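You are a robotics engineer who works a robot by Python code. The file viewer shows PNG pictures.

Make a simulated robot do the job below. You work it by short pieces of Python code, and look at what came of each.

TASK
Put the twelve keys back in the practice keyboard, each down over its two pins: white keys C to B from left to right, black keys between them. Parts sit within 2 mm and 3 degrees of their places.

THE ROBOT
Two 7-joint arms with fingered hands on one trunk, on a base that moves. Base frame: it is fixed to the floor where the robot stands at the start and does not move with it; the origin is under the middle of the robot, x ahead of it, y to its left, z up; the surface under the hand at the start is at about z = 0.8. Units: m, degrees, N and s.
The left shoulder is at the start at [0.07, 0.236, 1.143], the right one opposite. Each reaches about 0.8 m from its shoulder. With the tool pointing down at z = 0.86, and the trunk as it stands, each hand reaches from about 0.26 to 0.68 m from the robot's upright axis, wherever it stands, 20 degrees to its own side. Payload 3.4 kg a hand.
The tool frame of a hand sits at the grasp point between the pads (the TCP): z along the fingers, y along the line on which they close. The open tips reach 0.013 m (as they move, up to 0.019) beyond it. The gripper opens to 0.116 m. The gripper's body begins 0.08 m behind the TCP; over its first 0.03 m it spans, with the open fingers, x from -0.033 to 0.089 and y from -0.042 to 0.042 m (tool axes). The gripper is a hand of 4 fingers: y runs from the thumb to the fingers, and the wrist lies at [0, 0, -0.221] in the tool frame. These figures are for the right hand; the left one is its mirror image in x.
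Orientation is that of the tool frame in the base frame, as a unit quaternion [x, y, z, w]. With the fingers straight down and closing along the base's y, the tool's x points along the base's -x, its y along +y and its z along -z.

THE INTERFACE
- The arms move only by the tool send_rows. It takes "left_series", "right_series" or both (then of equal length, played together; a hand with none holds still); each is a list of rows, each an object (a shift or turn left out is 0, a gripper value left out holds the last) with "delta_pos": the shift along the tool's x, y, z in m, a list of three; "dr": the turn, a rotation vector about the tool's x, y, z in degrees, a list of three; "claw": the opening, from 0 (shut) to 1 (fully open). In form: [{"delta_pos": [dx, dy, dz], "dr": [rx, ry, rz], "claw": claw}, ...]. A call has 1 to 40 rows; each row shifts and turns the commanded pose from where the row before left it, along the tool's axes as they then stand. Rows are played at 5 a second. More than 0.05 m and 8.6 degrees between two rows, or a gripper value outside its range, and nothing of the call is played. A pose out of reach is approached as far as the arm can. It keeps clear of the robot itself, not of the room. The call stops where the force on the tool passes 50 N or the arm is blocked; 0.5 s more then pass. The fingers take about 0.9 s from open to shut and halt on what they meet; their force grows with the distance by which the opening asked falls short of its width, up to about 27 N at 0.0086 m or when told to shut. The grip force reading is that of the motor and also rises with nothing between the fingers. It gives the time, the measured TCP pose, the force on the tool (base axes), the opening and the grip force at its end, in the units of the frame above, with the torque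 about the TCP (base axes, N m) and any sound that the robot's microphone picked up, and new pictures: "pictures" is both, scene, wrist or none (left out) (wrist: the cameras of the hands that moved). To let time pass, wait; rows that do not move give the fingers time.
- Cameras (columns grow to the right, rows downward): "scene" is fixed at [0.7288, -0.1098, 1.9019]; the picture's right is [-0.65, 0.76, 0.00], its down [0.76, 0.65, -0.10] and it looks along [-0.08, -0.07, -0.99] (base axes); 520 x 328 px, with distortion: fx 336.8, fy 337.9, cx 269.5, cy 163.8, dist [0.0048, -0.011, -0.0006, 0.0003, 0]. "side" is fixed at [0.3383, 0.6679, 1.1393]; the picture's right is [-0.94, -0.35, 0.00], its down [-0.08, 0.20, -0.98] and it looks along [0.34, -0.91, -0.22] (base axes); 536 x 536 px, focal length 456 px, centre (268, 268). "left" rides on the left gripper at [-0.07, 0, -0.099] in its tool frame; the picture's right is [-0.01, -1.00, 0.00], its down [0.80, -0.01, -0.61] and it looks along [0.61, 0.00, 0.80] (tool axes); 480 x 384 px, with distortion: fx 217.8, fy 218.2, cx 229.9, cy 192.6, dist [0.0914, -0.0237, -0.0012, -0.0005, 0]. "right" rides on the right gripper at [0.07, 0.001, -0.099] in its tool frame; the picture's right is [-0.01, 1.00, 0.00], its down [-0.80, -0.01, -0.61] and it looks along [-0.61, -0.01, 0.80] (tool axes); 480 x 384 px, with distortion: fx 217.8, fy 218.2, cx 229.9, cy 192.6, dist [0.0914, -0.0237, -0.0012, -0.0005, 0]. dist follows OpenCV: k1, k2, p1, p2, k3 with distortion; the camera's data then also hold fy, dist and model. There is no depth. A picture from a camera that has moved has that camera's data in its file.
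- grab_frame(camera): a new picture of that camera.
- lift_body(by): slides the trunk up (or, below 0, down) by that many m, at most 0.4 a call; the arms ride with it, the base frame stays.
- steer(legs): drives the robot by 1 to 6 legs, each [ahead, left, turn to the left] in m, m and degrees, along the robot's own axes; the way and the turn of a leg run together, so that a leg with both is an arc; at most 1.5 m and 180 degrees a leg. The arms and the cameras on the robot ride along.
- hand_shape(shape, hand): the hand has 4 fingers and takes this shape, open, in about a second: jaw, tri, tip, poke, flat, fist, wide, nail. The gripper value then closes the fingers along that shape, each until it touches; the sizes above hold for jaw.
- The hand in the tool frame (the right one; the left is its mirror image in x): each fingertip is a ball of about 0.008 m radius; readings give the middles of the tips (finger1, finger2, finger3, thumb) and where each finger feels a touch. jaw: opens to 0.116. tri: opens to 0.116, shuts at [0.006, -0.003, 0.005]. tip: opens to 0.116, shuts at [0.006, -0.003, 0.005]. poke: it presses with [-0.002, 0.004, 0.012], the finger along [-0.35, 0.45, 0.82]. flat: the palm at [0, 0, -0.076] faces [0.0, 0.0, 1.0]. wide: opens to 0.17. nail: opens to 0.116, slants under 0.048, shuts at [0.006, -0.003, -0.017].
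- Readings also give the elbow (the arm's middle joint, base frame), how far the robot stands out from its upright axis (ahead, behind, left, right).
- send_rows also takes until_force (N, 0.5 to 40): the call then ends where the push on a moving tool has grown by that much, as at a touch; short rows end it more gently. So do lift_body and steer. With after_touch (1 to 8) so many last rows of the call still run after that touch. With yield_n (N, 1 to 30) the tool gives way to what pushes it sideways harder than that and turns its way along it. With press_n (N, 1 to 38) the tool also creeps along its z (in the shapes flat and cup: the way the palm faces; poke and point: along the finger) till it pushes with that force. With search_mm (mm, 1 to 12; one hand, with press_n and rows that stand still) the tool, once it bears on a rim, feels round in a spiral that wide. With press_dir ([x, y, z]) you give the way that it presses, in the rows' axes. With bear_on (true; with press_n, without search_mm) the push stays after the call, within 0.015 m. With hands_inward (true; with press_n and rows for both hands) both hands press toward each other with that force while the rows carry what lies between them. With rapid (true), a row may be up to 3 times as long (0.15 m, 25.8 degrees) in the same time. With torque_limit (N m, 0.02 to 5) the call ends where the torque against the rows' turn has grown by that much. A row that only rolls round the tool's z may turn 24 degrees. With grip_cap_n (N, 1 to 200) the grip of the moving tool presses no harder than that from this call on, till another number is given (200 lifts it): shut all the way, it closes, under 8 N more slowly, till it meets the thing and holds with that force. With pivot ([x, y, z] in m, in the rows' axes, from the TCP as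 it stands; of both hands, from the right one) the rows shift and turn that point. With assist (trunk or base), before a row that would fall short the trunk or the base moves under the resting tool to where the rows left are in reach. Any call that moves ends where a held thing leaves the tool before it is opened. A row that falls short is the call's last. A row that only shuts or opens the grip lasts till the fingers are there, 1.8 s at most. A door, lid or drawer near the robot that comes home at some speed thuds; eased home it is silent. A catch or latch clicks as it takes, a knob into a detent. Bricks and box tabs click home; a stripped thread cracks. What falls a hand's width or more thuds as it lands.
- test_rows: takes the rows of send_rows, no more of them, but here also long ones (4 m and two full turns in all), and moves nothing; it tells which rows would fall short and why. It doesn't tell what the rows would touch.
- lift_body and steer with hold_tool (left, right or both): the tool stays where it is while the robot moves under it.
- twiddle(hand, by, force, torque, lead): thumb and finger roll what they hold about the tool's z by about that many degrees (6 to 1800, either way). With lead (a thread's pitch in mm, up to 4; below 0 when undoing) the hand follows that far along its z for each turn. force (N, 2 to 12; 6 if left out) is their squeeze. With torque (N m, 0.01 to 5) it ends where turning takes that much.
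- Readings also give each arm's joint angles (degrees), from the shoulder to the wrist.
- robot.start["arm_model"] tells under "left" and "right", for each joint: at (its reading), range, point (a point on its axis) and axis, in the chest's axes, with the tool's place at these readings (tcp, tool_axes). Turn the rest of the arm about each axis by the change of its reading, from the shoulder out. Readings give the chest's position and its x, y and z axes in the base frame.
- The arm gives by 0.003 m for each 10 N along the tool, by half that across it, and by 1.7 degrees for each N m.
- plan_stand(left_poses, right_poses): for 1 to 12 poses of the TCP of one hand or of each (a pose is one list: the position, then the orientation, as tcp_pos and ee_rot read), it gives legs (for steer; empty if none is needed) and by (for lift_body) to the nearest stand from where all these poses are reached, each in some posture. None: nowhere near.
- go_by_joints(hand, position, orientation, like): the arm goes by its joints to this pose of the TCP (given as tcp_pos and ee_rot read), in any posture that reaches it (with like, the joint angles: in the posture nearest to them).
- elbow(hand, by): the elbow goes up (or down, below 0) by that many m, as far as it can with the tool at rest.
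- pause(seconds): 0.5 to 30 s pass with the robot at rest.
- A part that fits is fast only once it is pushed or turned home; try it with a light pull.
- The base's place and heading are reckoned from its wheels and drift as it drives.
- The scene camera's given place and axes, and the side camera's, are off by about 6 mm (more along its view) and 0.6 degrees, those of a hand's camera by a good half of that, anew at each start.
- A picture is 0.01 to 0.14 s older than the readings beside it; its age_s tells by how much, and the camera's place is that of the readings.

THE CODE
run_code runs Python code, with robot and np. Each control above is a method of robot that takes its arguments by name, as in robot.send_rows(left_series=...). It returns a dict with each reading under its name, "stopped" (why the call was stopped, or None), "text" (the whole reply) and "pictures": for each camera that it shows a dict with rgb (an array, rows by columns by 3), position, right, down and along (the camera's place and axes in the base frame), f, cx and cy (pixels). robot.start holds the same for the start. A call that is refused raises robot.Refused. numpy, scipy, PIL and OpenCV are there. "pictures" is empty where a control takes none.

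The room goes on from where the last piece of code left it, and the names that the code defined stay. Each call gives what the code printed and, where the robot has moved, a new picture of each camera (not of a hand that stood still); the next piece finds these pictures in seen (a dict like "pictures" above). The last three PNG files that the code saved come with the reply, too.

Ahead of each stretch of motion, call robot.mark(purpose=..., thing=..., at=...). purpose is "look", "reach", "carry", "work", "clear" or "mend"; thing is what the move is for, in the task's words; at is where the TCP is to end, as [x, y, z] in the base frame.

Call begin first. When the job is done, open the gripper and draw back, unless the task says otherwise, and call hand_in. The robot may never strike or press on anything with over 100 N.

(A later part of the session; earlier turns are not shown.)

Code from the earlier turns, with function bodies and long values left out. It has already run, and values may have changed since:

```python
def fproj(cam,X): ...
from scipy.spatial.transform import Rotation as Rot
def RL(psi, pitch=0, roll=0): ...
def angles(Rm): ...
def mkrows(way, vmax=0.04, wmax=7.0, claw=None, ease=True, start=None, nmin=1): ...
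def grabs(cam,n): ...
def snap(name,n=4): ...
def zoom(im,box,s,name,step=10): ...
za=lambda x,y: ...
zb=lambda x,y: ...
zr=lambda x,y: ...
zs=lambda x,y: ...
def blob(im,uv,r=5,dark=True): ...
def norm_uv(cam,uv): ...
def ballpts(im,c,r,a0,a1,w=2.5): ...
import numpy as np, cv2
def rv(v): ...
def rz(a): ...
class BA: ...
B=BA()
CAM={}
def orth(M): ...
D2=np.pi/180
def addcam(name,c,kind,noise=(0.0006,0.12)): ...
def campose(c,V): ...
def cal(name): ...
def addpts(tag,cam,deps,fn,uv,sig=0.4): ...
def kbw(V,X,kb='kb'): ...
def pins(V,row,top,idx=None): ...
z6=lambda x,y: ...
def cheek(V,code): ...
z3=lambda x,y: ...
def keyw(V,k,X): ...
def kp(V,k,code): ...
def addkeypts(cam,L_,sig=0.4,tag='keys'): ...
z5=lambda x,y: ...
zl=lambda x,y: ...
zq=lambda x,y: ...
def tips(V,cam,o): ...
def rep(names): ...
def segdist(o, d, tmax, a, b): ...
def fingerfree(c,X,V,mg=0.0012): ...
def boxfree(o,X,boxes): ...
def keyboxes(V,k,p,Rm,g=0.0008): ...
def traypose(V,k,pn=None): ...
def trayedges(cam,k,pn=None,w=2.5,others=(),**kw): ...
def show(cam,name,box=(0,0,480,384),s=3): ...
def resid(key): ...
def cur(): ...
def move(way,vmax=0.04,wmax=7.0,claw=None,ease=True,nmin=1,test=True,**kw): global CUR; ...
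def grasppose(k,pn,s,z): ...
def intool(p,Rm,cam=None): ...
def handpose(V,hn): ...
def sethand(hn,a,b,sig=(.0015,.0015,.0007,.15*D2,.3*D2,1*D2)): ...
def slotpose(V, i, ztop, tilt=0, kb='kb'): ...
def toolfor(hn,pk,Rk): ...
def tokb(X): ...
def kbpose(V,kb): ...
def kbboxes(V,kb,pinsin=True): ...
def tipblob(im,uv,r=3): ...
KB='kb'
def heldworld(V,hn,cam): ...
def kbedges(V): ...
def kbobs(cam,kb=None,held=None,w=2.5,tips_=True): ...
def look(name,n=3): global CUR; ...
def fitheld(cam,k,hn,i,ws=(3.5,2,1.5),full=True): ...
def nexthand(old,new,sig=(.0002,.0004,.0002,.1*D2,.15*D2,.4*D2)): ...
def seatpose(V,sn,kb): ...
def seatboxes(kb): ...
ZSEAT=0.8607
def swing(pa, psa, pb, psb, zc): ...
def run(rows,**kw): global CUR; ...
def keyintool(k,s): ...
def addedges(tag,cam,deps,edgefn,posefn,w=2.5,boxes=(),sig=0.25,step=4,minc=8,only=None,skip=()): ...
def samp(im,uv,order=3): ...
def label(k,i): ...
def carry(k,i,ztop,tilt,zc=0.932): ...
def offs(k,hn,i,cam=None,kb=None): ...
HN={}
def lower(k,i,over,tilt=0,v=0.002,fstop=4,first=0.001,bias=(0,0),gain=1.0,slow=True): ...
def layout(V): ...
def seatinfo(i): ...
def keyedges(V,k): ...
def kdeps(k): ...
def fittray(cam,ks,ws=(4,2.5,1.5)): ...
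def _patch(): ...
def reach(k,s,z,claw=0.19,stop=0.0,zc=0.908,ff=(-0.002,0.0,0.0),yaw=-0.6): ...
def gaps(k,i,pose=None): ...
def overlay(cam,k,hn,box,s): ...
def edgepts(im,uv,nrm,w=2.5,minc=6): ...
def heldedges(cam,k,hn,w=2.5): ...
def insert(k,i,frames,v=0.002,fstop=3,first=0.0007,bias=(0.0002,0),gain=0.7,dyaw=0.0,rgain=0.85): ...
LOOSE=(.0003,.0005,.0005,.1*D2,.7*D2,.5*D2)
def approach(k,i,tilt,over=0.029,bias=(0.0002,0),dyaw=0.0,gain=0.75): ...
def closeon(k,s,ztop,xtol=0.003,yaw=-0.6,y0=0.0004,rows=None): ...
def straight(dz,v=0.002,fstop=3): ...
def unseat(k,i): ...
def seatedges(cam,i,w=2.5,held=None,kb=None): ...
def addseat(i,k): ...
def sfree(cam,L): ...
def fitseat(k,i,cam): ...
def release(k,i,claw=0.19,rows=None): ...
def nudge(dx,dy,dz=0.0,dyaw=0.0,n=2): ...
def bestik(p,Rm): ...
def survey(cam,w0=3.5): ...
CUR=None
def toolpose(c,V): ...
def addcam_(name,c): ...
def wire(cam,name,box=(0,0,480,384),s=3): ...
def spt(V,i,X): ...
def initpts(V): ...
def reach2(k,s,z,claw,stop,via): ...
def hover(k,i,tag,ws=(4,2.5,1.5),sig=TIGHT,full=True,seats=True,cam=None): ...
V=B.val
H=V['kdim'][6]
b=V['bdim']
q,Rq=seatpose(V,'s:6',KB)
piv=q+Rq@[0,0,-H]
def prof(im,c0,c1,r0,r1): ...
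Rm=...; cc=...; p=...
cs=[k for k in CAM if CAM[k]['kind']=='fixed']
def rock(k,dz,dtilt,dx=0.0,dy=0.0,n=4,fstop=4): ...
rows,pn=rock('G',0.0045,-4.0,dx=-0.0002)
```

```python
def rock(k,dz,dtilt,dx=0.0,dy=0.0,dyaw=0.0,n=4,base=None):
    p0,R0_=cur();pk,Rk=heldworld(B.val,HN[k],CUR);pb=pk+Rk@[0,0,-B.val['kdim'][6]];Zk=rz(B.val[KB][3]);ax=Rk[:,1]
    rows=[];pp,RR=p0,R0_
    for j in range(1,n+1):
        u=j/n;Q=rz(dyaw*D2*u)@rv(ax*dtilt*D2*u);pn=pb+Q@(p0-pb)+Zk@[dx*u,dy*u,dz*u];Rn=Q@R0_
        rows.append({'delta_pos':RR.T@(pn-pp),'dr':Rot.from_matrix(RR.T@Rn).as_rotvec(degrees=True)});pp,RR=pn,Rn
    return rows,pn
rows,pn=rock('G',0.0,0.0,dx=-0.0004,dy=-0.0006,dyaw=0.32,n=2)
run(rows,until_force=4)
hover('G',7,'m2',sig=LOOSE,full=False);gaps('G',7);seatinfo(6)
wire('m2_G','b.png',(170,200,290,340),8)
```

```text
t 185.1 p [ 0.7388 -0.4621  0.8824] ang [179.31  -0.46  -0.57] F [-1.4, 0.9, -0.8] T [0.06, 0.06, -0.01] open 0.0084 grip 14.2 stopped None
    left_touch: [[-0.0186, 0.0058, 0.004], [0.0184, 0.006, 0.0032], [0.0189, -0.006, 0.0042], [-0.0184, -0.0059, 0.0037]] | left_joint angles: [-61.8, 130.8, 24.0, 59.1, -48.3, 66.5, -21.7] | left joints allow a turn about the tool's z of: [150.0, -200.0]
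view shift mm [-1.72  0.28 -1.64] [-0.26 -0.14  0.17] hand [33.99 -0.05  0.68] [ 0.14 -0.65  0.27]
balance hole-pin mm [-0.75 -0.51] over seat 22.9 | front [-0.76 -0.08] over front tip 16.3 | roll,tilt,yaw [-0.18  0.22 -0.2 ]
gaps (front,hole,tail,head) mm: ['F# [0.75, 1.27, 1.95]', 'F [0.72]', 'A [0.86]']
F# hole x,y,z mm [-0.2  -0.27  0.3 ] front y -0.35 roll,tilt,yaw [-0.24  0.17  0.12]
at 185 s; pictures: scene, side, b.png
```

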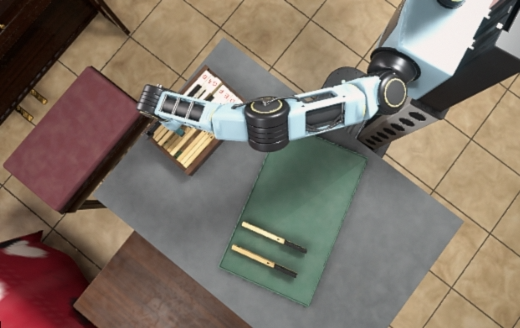

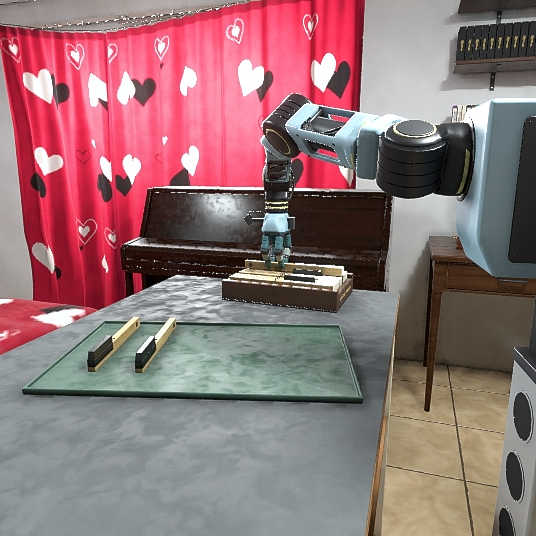

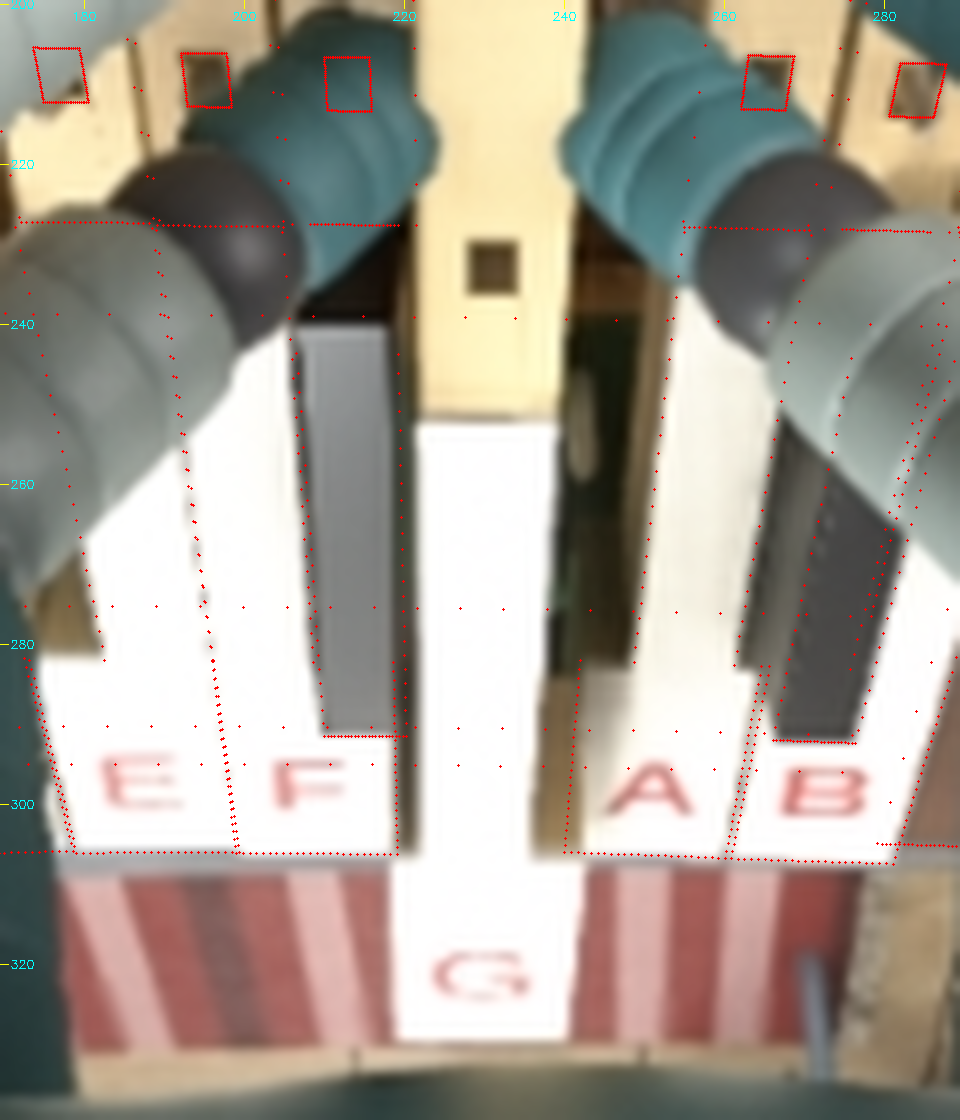

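```python
rows,pn=rock('G',-0.0045,0.6,n=3)
robot.mark(purpose='carry',thing=label('G',7),at=[float(pn[0]),float(pn[1]),0.8775])
run(rows,until_force=4)
hover('G',7,'m3',sig=LOOSE,full=False);gaps('G',7);seatinfo(6)
wire('m3_G','b.png',(170,200,290,340),8)
```

```text
t 186.4 p [ 0.7383 -0.4613  0.8793] ang [179.43   0.23  -0.34] F [0.5, 1.1, -1.0] T [0.03, 0.01, -0.04] open 0.0084 grip 14.0 stopped None
    left_touch: [[-0.0186, 0.0053, 0.0038], [0.0188, 0.0051, 0.0038], [0.0189, -0.0061, 0.0041], [-0.0179, -0.0055, 0.0036]] | left_joint angles: [-61.6, 130.8, 23.5, 60.2, -49.0, 65.2, -20.8] | left joints allow a turn about the tool's z of: [150.0, -200.0]
view shift mm [-0.81  0.52 -1.08] [-0.28 -0.12  0.19] hand [33.85  0.    0.57] [ 0.13 -0.59  0.4 ]
balance hole-pin mm [-0.74 -0.54] over seat 18.6 | front [-0.73 -0.08] over front tip 10.6 | roll,tilt,yaw [ 0.03  0.91 -0.22]
gaps (front,hole,tail,head) mm: ['F# [0.76, 1.3, 2.02]', 'F [0.71]', 'A [0.87]']
F# hole x,y,z mm [-0.2  -0.27  0.29] front y -0.34 roll,tilt,yaw [-0.26  0.18  0.12]
at 186 s; pictures: scene, left, side, b.png
```

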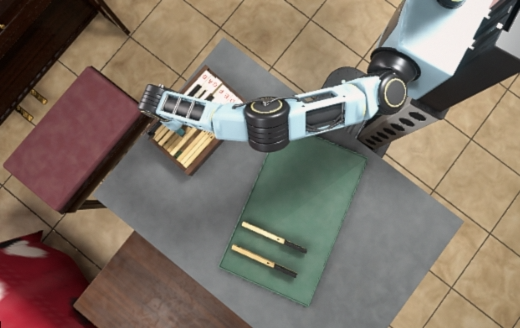

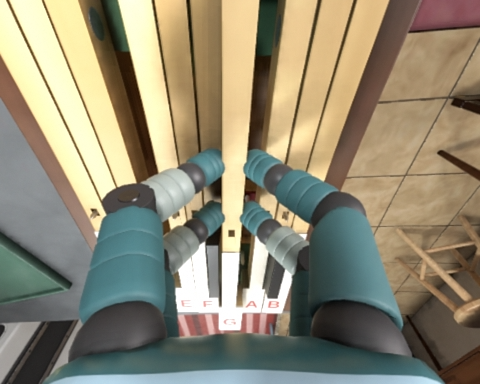

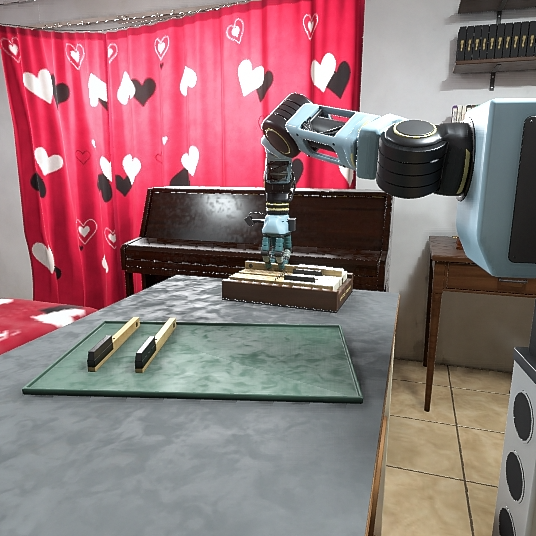

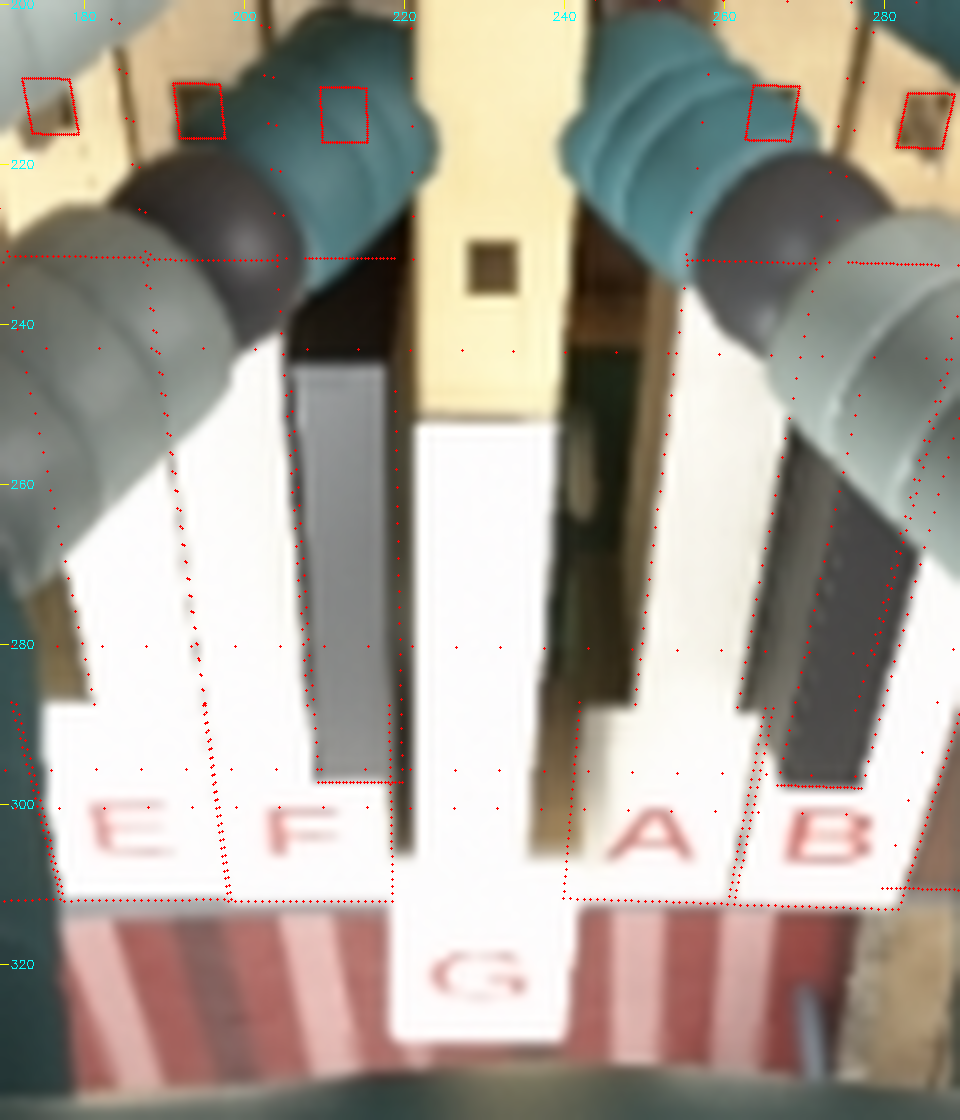

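```python
rows,pn=rock('G',-0.0042,4.0,dx=0.0007,dy=0.00015,n=5);print(pn)
run(rows,until_force=4)
hover('G',7,'h4',sig=LOOSE,full=False);gaps('G',7);seatinfo(6)
wire('h4_G','b.png',(170,200,290,340),8)
```

```text
[ 0.7361 -0.4627  0.8782]
t 187.9 p [ 0.7378 -0.4625  0.8778] ang [179.19   3.9   -0.14] F [-0.4, -0.2, 0.2] T [-0.01, -0.03, -0.01] open 0.0084 grip 13.7 stopped None
    left_touch: [[-0.019, 0.0064, 0.0039], [0.0191, 0.0056, 0.0046], [0.0187, -0.0062, 0.0038], [-0.0187, -0.0063, 0.0033]] | left_joint angles: [-58.7, 131.4, 20.5, 65.1, -52.8, 61.7, -16.3] | left joints allow a turn about the tool's z of: [160.0, -200.0]
view shift mm [-0.69  0.52 -0.39] [-0.25 -0.12  0.15] hand [33.77 -0.06  0.54] [ 0.12 -0.56  0.31]
balance hole-pin mm [-0.37 -0.5 ] over seat 14.7 | front [0.01 0.11] over front tip -1.2 | roll,tilt,yaw [ 0.08  4.6  -0.29]
gaps (front,hole,tail,head) mm: ['F# [0.61, 1.26, 2.12]', 'F [0.49]', 'A [1.08]']
F# hole x,y,z mm [-0.2  -0.26  0.28] front y -0.33 roll,tilt,yaw [-0.28  0.19  0.12]
at 188 s; pictures: scene, left, side, b.png
```

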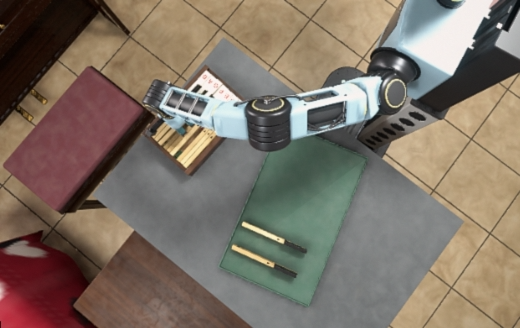

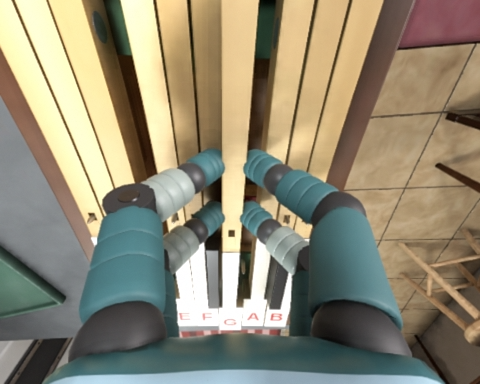

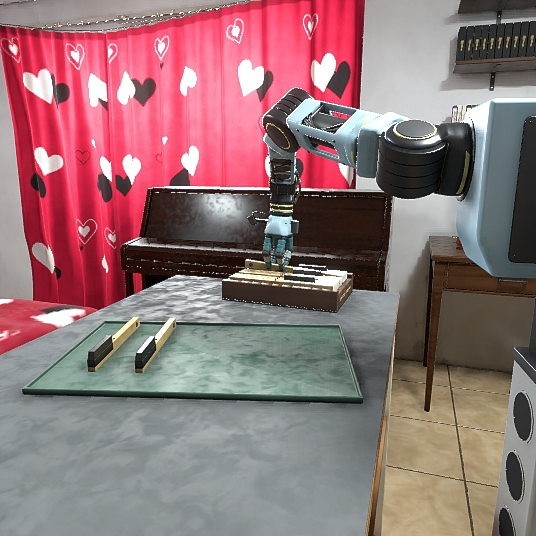

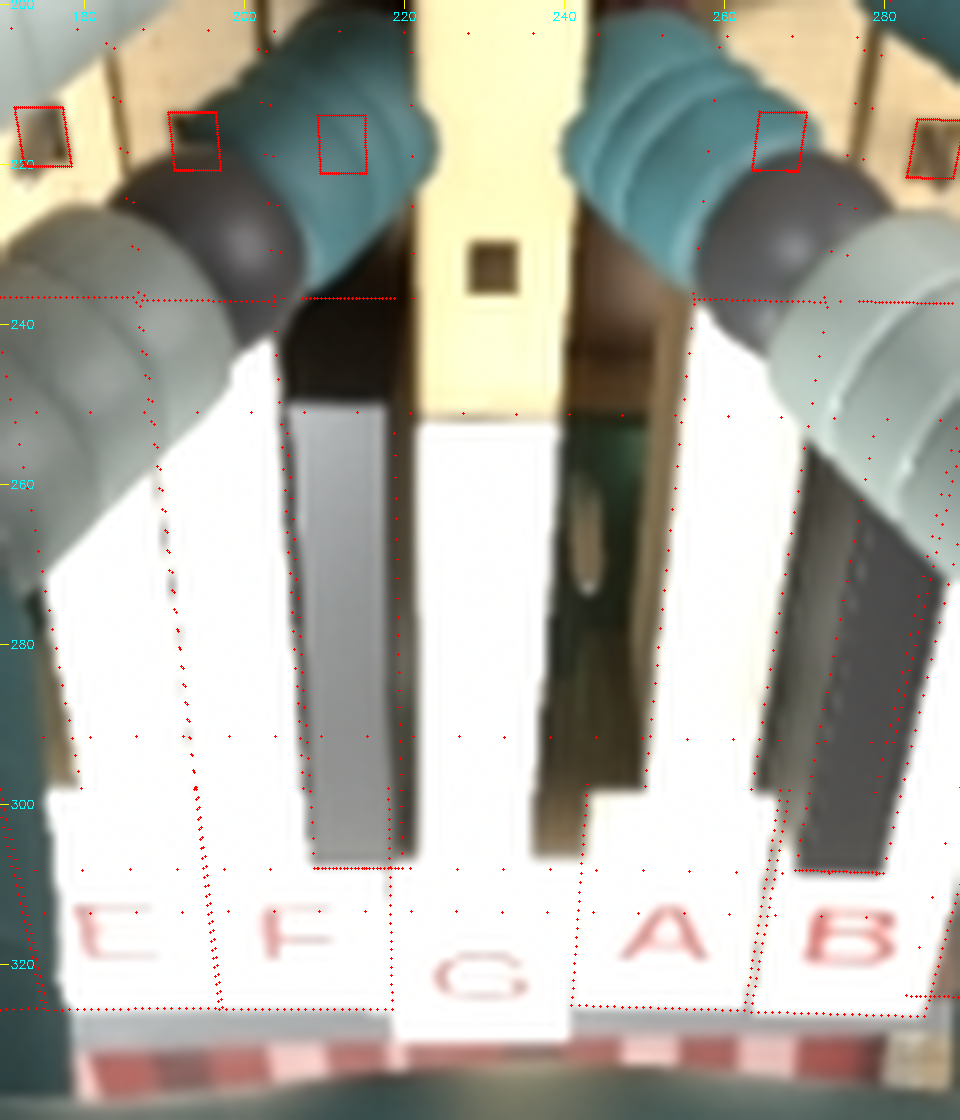

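```python
_,R0_=cur()
release('G',7,rows=[{'delta_pos':list(R0_.T@[0,0,-0.0008])},{'claw':0.175}])
for j in (5,6,9): seatinfo(j)
wire('r_G','b.png',(120,120,360,340),5)
```

```text
t 189.6 p [ 0.7379 -0.4604  0.8753] ang [179.19   3.9   -0.26] F [-0.1, -0.9, 1.4] T [-0.02, 0.06, 0.02] open 0.0184 grip 0.0 stopped None
    left_touch: [-, [0.0237, 0.0194, 0.0133], -, -] | left_joint angles: [-59.1, 131.5, 20.7, 64.8, -52.6, 61.7, -16.4] | left joints allow a turn about the tool's z of: [160.0, -200.0]
r_G/S7. sl:-0.05/0.19(58) sr:0.01/0.18(59) o1:0.39/0.01(2) o3:-0.28/0.00(2) wb:0.16/0.03(4) il:0.23/0.18(8) ir:-0.18/0.12(15) hl:-0.35/0.22(4) hr:0.17/0.10(7) hf:0.02/0.06(6)
G  hole x,y,z mm [-0.13  0.26 -0.5 ] front y 0.19 roll,tilt,yaw [-0.04 -0.    0.04]
F  hole x,y,z mm [-0.27 -0.32 -0.09] front y -0.05 roll,tilt,yaw [-0.03  0.19 -0.1 ]
F# hole x,y,z mm [-0.19 -0.26  0.27] front y -0.31 roll,tilt,yaw [-0.29  0.19  0.11]
A  hole x,y,z mm [ 0.32  0.34 -0.21] front y -0.39 roll,tilt,yaw [1.01 0.15 0.19]
at 190 s; pictures: scene, left, side, b.png
```

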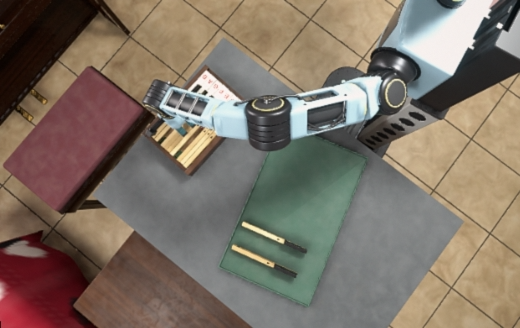

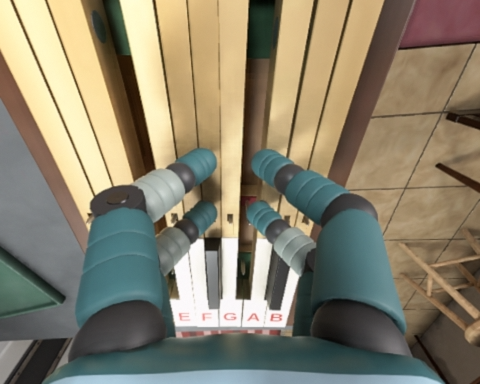

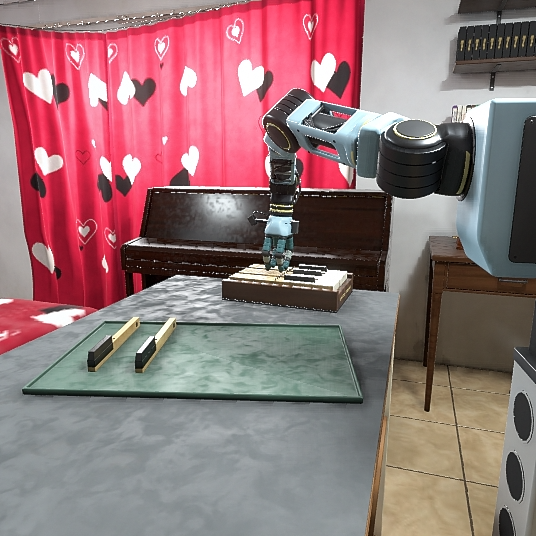

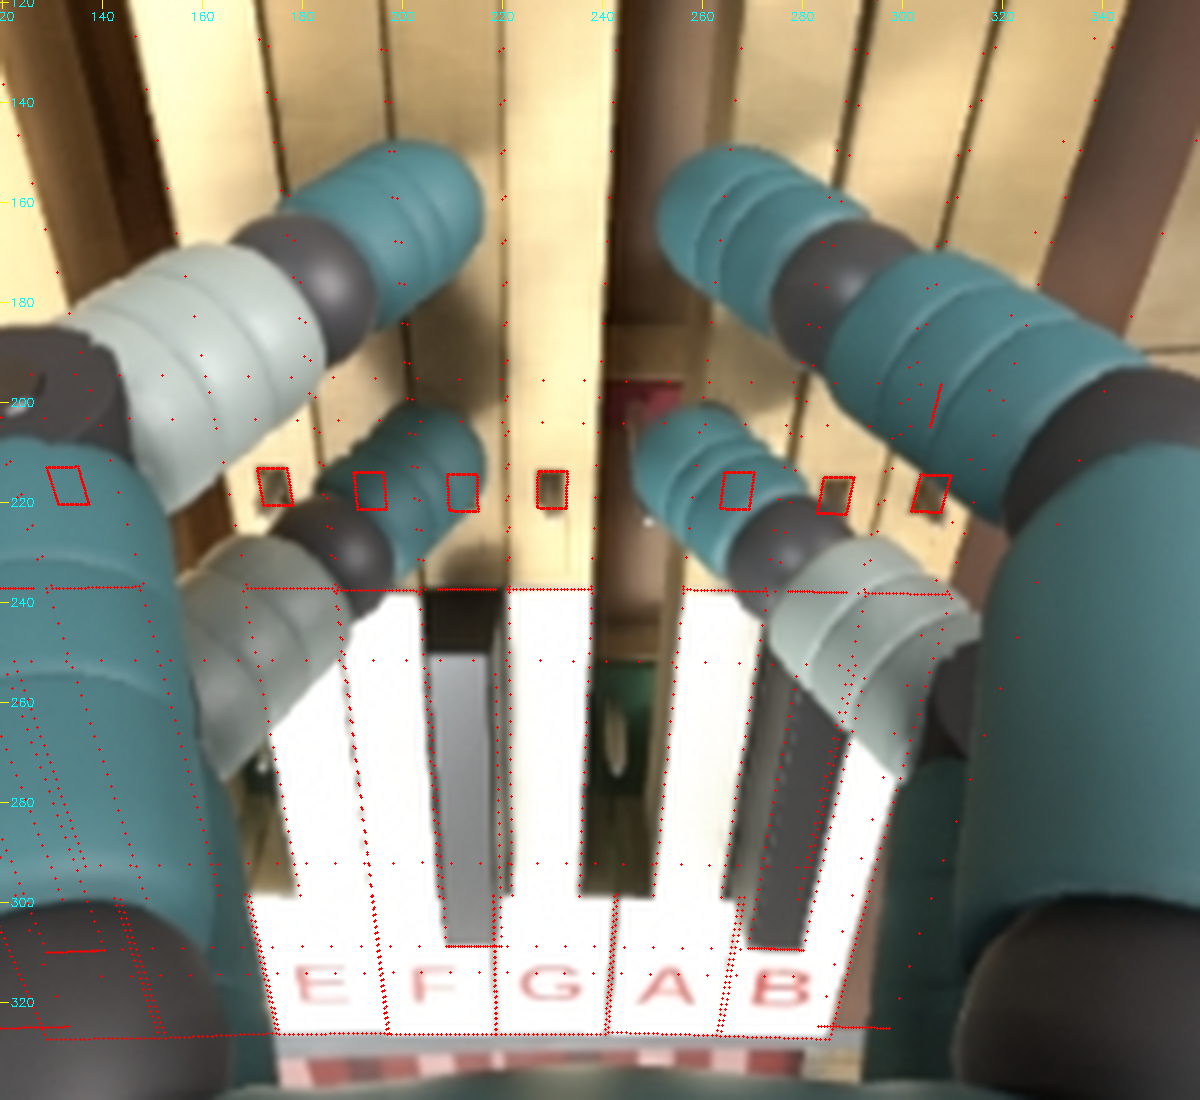

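```python
rows,g,Rg=reach('b4',0.047,0.840,0.18,stop=0.012,ff=(0,0,0))
run(rows)
look('g_b4');fittray('g_b4',['b4','b5']);resid('g_b4/Et:b4.');resid('g_b4/Et:b5.');keyintool('b4',0.047)
print(np.round(B.val['v:g_b4'][:3]*1e3,2),np.round(np.degrees(B.val['v:g_b4'][3:]),2))
show('g_b4','a.png')
```

```text
t 194.3 p [0.7992 0.0463 0.8516] ang [106.51  -0.07  -0.09] F [0.1, 1.1, 0.1] T [0.01, -0.02, 0.05] open 0.0194 grip 0.1 stopped None
    left_joint angles: [53.1, 137.5, -103.8, 95.6, -60.9, 51.2, -140.0] | left joints allow a turn about the tool's z of: [30.0, -360.0]
g_b4/Et:b4. sl:-0.02/0.09(32) sr:-0.02/0.10(32) o1:-0.02/0.03(4) o2:0.11/0.12(4) o3:-0.18/0.01(2) o4:-0.45/0.01(2) kb:0.15/0.02(4) kf:-0.03/0.01(3)
g_b4/Et:b5. sl:0.04/0.06(34) sr:-0.02/0.15(33) o1:0.01/0.01(4) o2:0.00/0.05(4) o3:0.04/0.07(2) o4:-0.05/0.21(2) kb:0.10/0.09(4)
b4 grip point in tool mm [ 0.53 -1.78 26.52] rot [ 0.21 -0.1  -0.8 ]
[-0.33  0.29  0.25] [-0.11  0.06 -0.15]
at 194 s; pictures: scene, left, side, a.png
```

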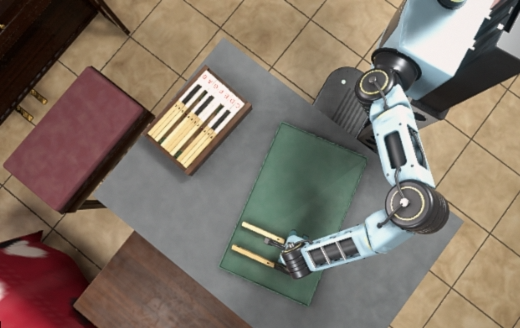

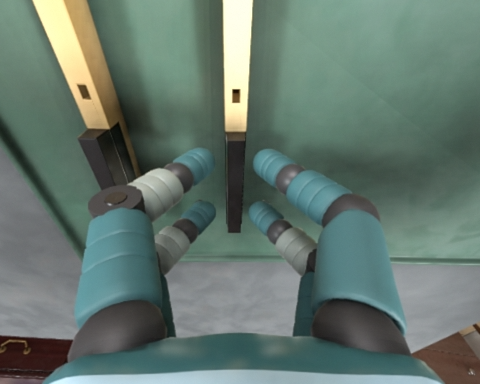

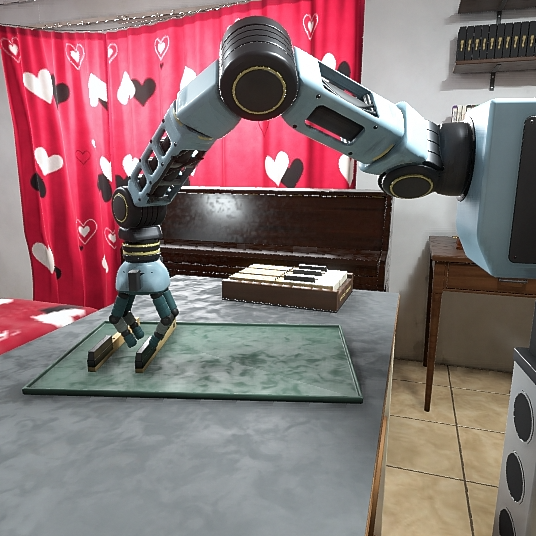

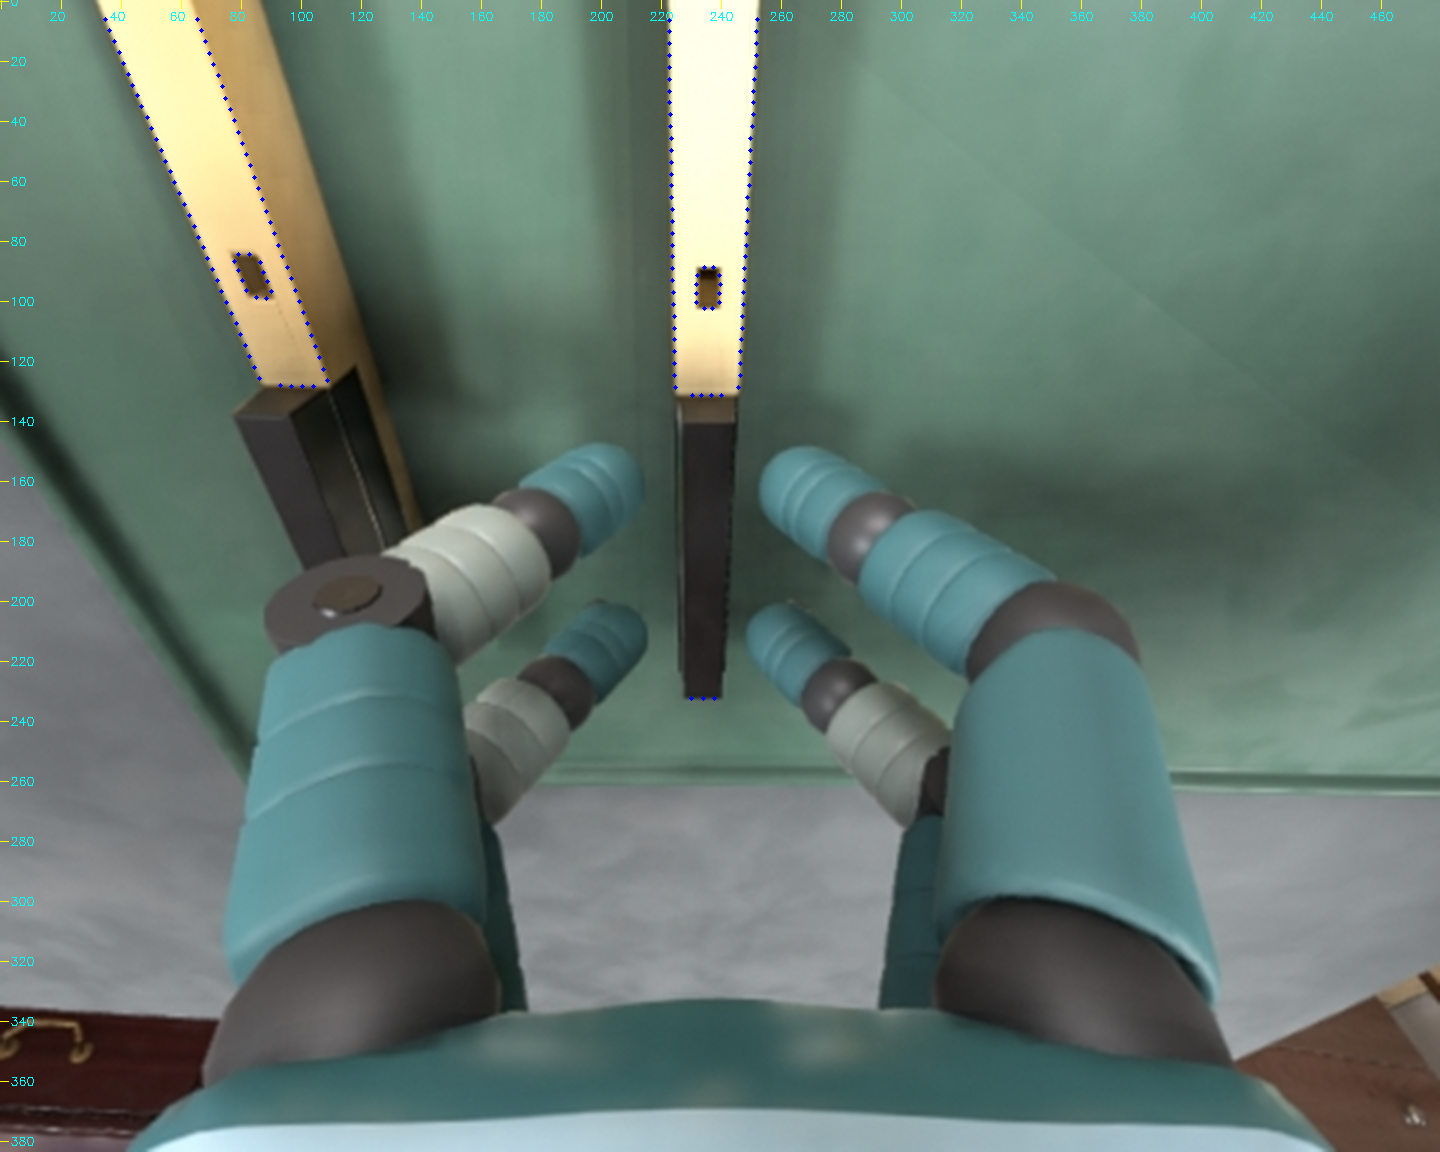

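```python
g,e=keyintool('b4',0.047)
dx=g[0]-np.clip(g[0],-0.001,0.001);dy=0.9*(g[1]-0.0004);dz=0.95*(g[2]-0.0148)
rows=[{'delta_pos':[dx*.6,dy*.7,dz*.5],'claw':0.165},{'delta_pos':[dx*.4,dy*.3,dz*.35]},{'delta_pos':[0,0,dz*.15]},{'claw':0.0}]
closeon('b4',0.047,0.0148,rows=rows)
show('c_b4','a.png')
for kk in ('b1','b2','b3'): print(kk,np.round(B.val['h:'+kk][:3]*1e3,2),np.round(np.degrees(B.val['h:'+kk][3:]),2),np.round(B.val[HN[kk]][:3]*1e3,2),np.round(np.degrees(B.val[HN[kk]][3:]),2))
```

```text
b4 grip point in tool mm [ 0.53 -1.78 26.52] rot [ 0.21 -0.1  -0.8 ]
t 196.5 p [0.7956 0.0456 0.8393] ang [106.51  -0.07  -0.09] F [0.8, -0.8, 0.7] T [-0.03, 0.02, -0.01] open 0.0052 grip 13.6 stopped None
    left_touch: [[-0.0192, 0.0065, 0.0049], [0.019, 0.0056, 0.0048], [0.0198, -0.0041, 0.0049], [-0.0181, -0.0037, 0.0046]] | left_joint angles: [53.4, 136.5, -105.3, 95.7, -61.3, 49.5, -139.5] | left joints allow a turn about the tool's z of: [30.0, -360.0]
c_b4/Et:b4@c. sl:-0.13/0.10(34) sr:0.13/0.12(34) o1:-0.11/0.13(4) o2:0.09/0.13(4) o3:0.06/0.01(2) o4:-0.24/0.00(2) kb:0.00/0.05(4) kf:0.13/0.02(4)
b4 grip point in tool mm [ 0.97  0.58 14.96] rot [ 0.17  0.03 -0.76]
c_b4/Et:b5. sl:0.01/0.12(37) sr:-0.01/0.06(37) o1:0.01/0.06(5) o2:-0.01/0.05(4) o3:-0.07/0.06(3) o4:0.22/0.15(3) kb:-0.04/0.05(5)
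h:b4 [-0.046   0.0012  0.015 ] [ 0.1689  0.0335 -0.7646]
Traceback (most recent call last):
  File "code101", line 6, in <module>
    for kk in ('b1','b2','b3'): print(kk,np.round(B.val['h:'+kk][:3]*1e3,2),np.round(np.degrees(B.val['h:'+kk][3:]),2),np.round(B.val[HN[kk]][:3]*1e3,2),np.round(np.degrees(B.val[HN[kk]][3:]),2))
                                                                                                                                      ~~^^^^
KeyError: 'b1'
at 197 s; pictures: scene, left, side, a.png
```

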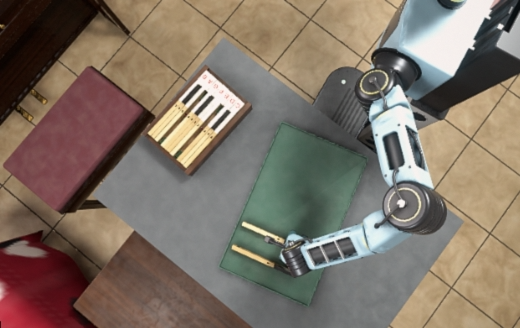

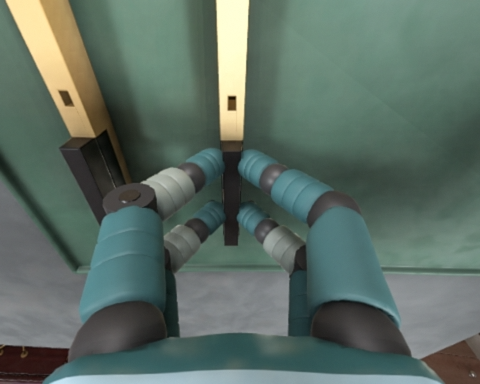

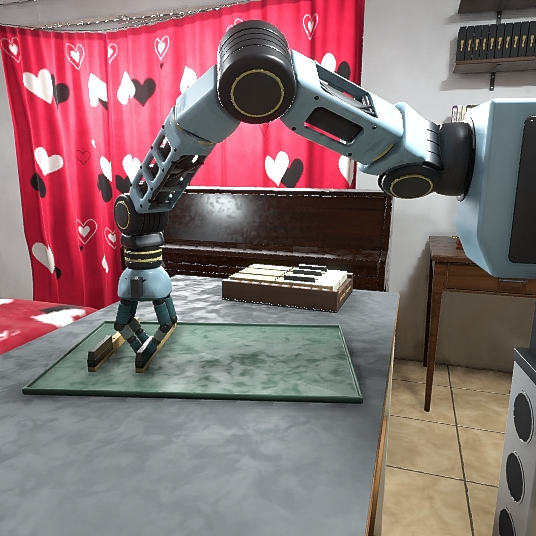

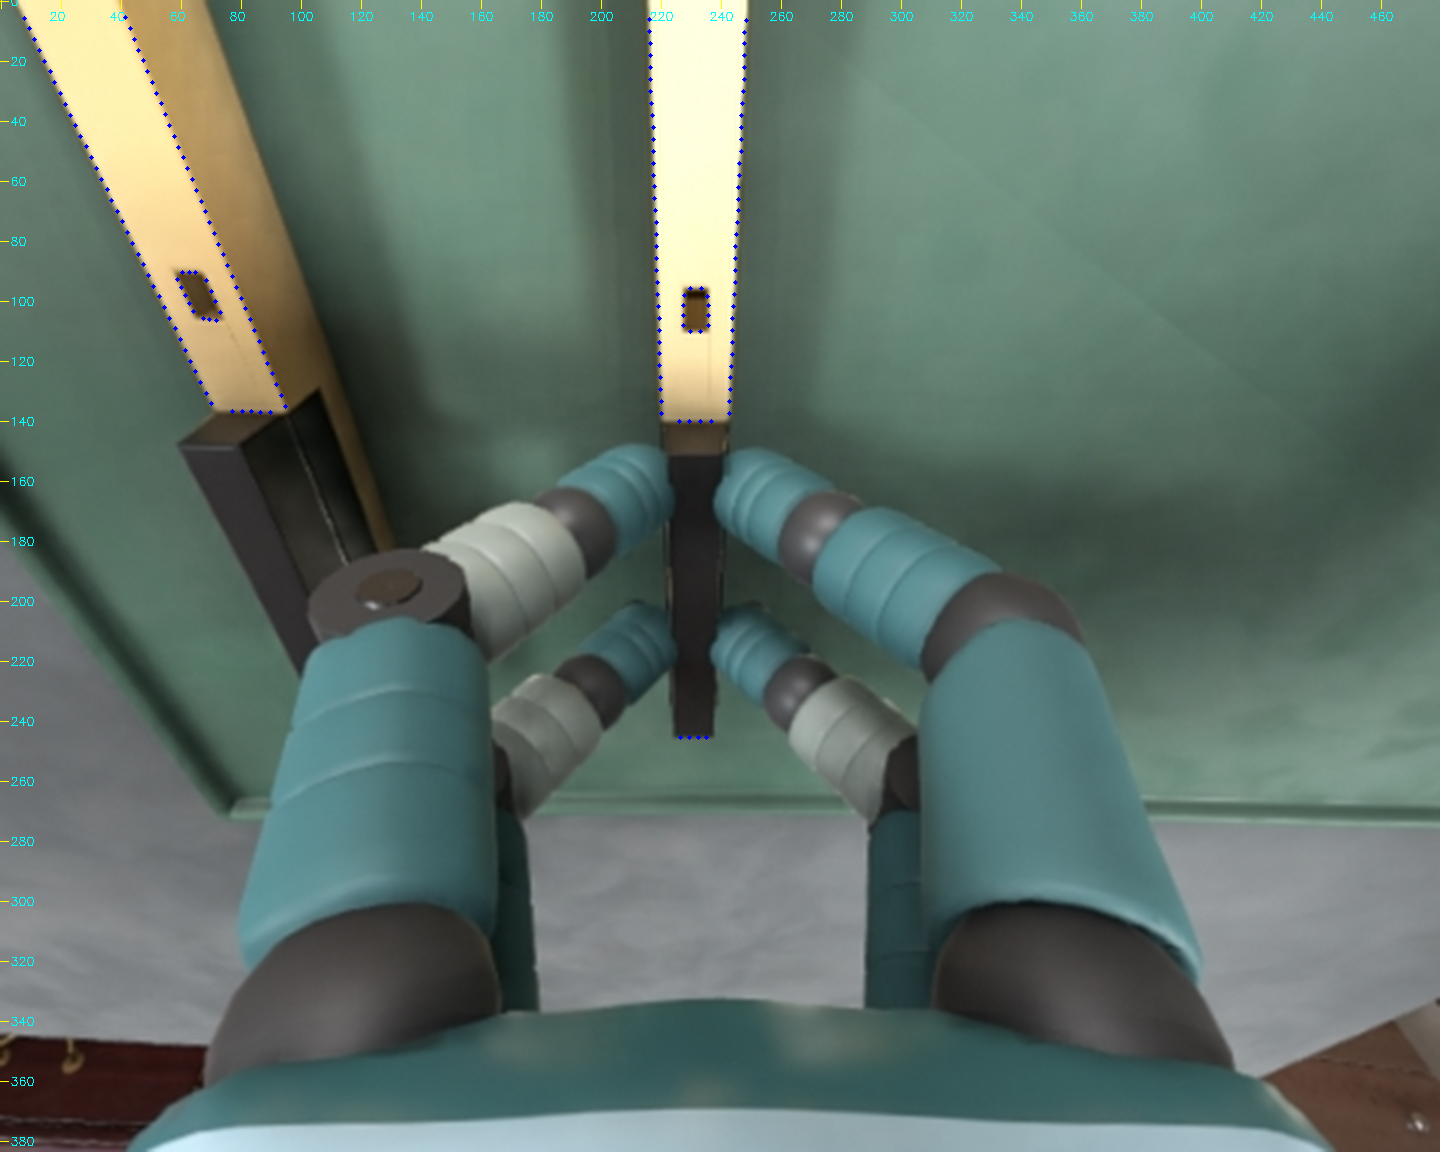

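```python
def carry2(k,i,ztop,tilt,zc=0.930,prof=((0.1,-0.045),(0.35,-0.018),(0.62,-0.002),(0.92,0))):
    hn='h:'+k;pt,Rt=toolfor(hn,*slotpose(B.val,i,ztop,tilt,KB));p0,R0_=cur();a0=angles(R0_)[0];a1=angles(Rt)[0]
    zc=zc+B.val[hn][2]
    robot.mark(purpose='carry',thing=label(k,i),at=[float(x) for x in toolfor(hn,*slotpose(B.val,i,ZSEAT+0.004,tilt,KB))[0]])
    way=[(p0+[0,0,0.038],R0_)]
    for u,dz in prof:
        p=p0+(pt-p0)*u;p[2]=zc+dz;way.append((p,RL(a0+(a1-a0)*u,tilt*u*u)))
    way.append((np.r_[pt[:2],zc-0.007],Rt))
    rows=mkrows(way,0.038,6.5,None,True,start=cur())
    d=zc-0.007-pt[2];w=np.array([1.1,1,.7,.35]);w=w/w.sum();dn=Rt.T@[0,0,-d]
    rows=rows[:-1]+[dict(rows[-1],delta_pos=list(np.add(rows[-1]['delta_pos'],dn*w[0])))]+[{'delta_pos':list(dn*x)} for x in w[1:]]
    return run(rows)
carry2('b4',3,0.902,1.8)
hover('b4',3,'h1',full=False);gaps('b4',3)
for j in (2,4): seatinfo(j)
show('h1_b4','a.png')
```

```text
t 201.2 p [ 0.6586 -0.4063  0.9143] ang [178.73   1.6   -0.59] F [-0.8, -0.6, -0.3] T [-0.02, 0.08, 0.0] open 0.0053 grip 13.8 stopped None
    left_touch: [[-0.0196, 0.0062, 0.0046], [0.0192, 0.0059, 0.0056], [0.0195, -0.0046, 0.0052], [-0.0181, -0.004, 0.0049]] | left_joint angles: [-30.7, 132.2, 1.6, 95.9, -53.2, 56.9, -4.5] | left joints allow a turn about the tool's z of: [170.0, -190.0]
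view shift mm [-0.51  0.75 -0.08] [-0.    0.11  0.04] hand [-46.43   1.09  15.11] [ 0.17  1.14 -0.56]
balance hole-pin mm [-0.76 -0.42] over seat 41.2 | front [-0.76 -0.23] over front tip 34.5 | roll,tilt,yaw [-0.26  0.38 -0.14]
gaps (front,hole,tail,head) mm: ['D [1.07, 1.79, 2.73]', 'E [1.93, 1.54, 1.03]']
D  hole x,y,z mm [0.56 0.05 0.13] front y -0.23 roll,tilt,yaw [-1.15  0.16  0.31]
E  hole x,y,z mm [ 0.73 -0.71  0.35] front y -0.86 roll,tilt,yaw [-0.2   0.26  0.1 ]
at 201 s; pictures: scene, left, side, a.png
```

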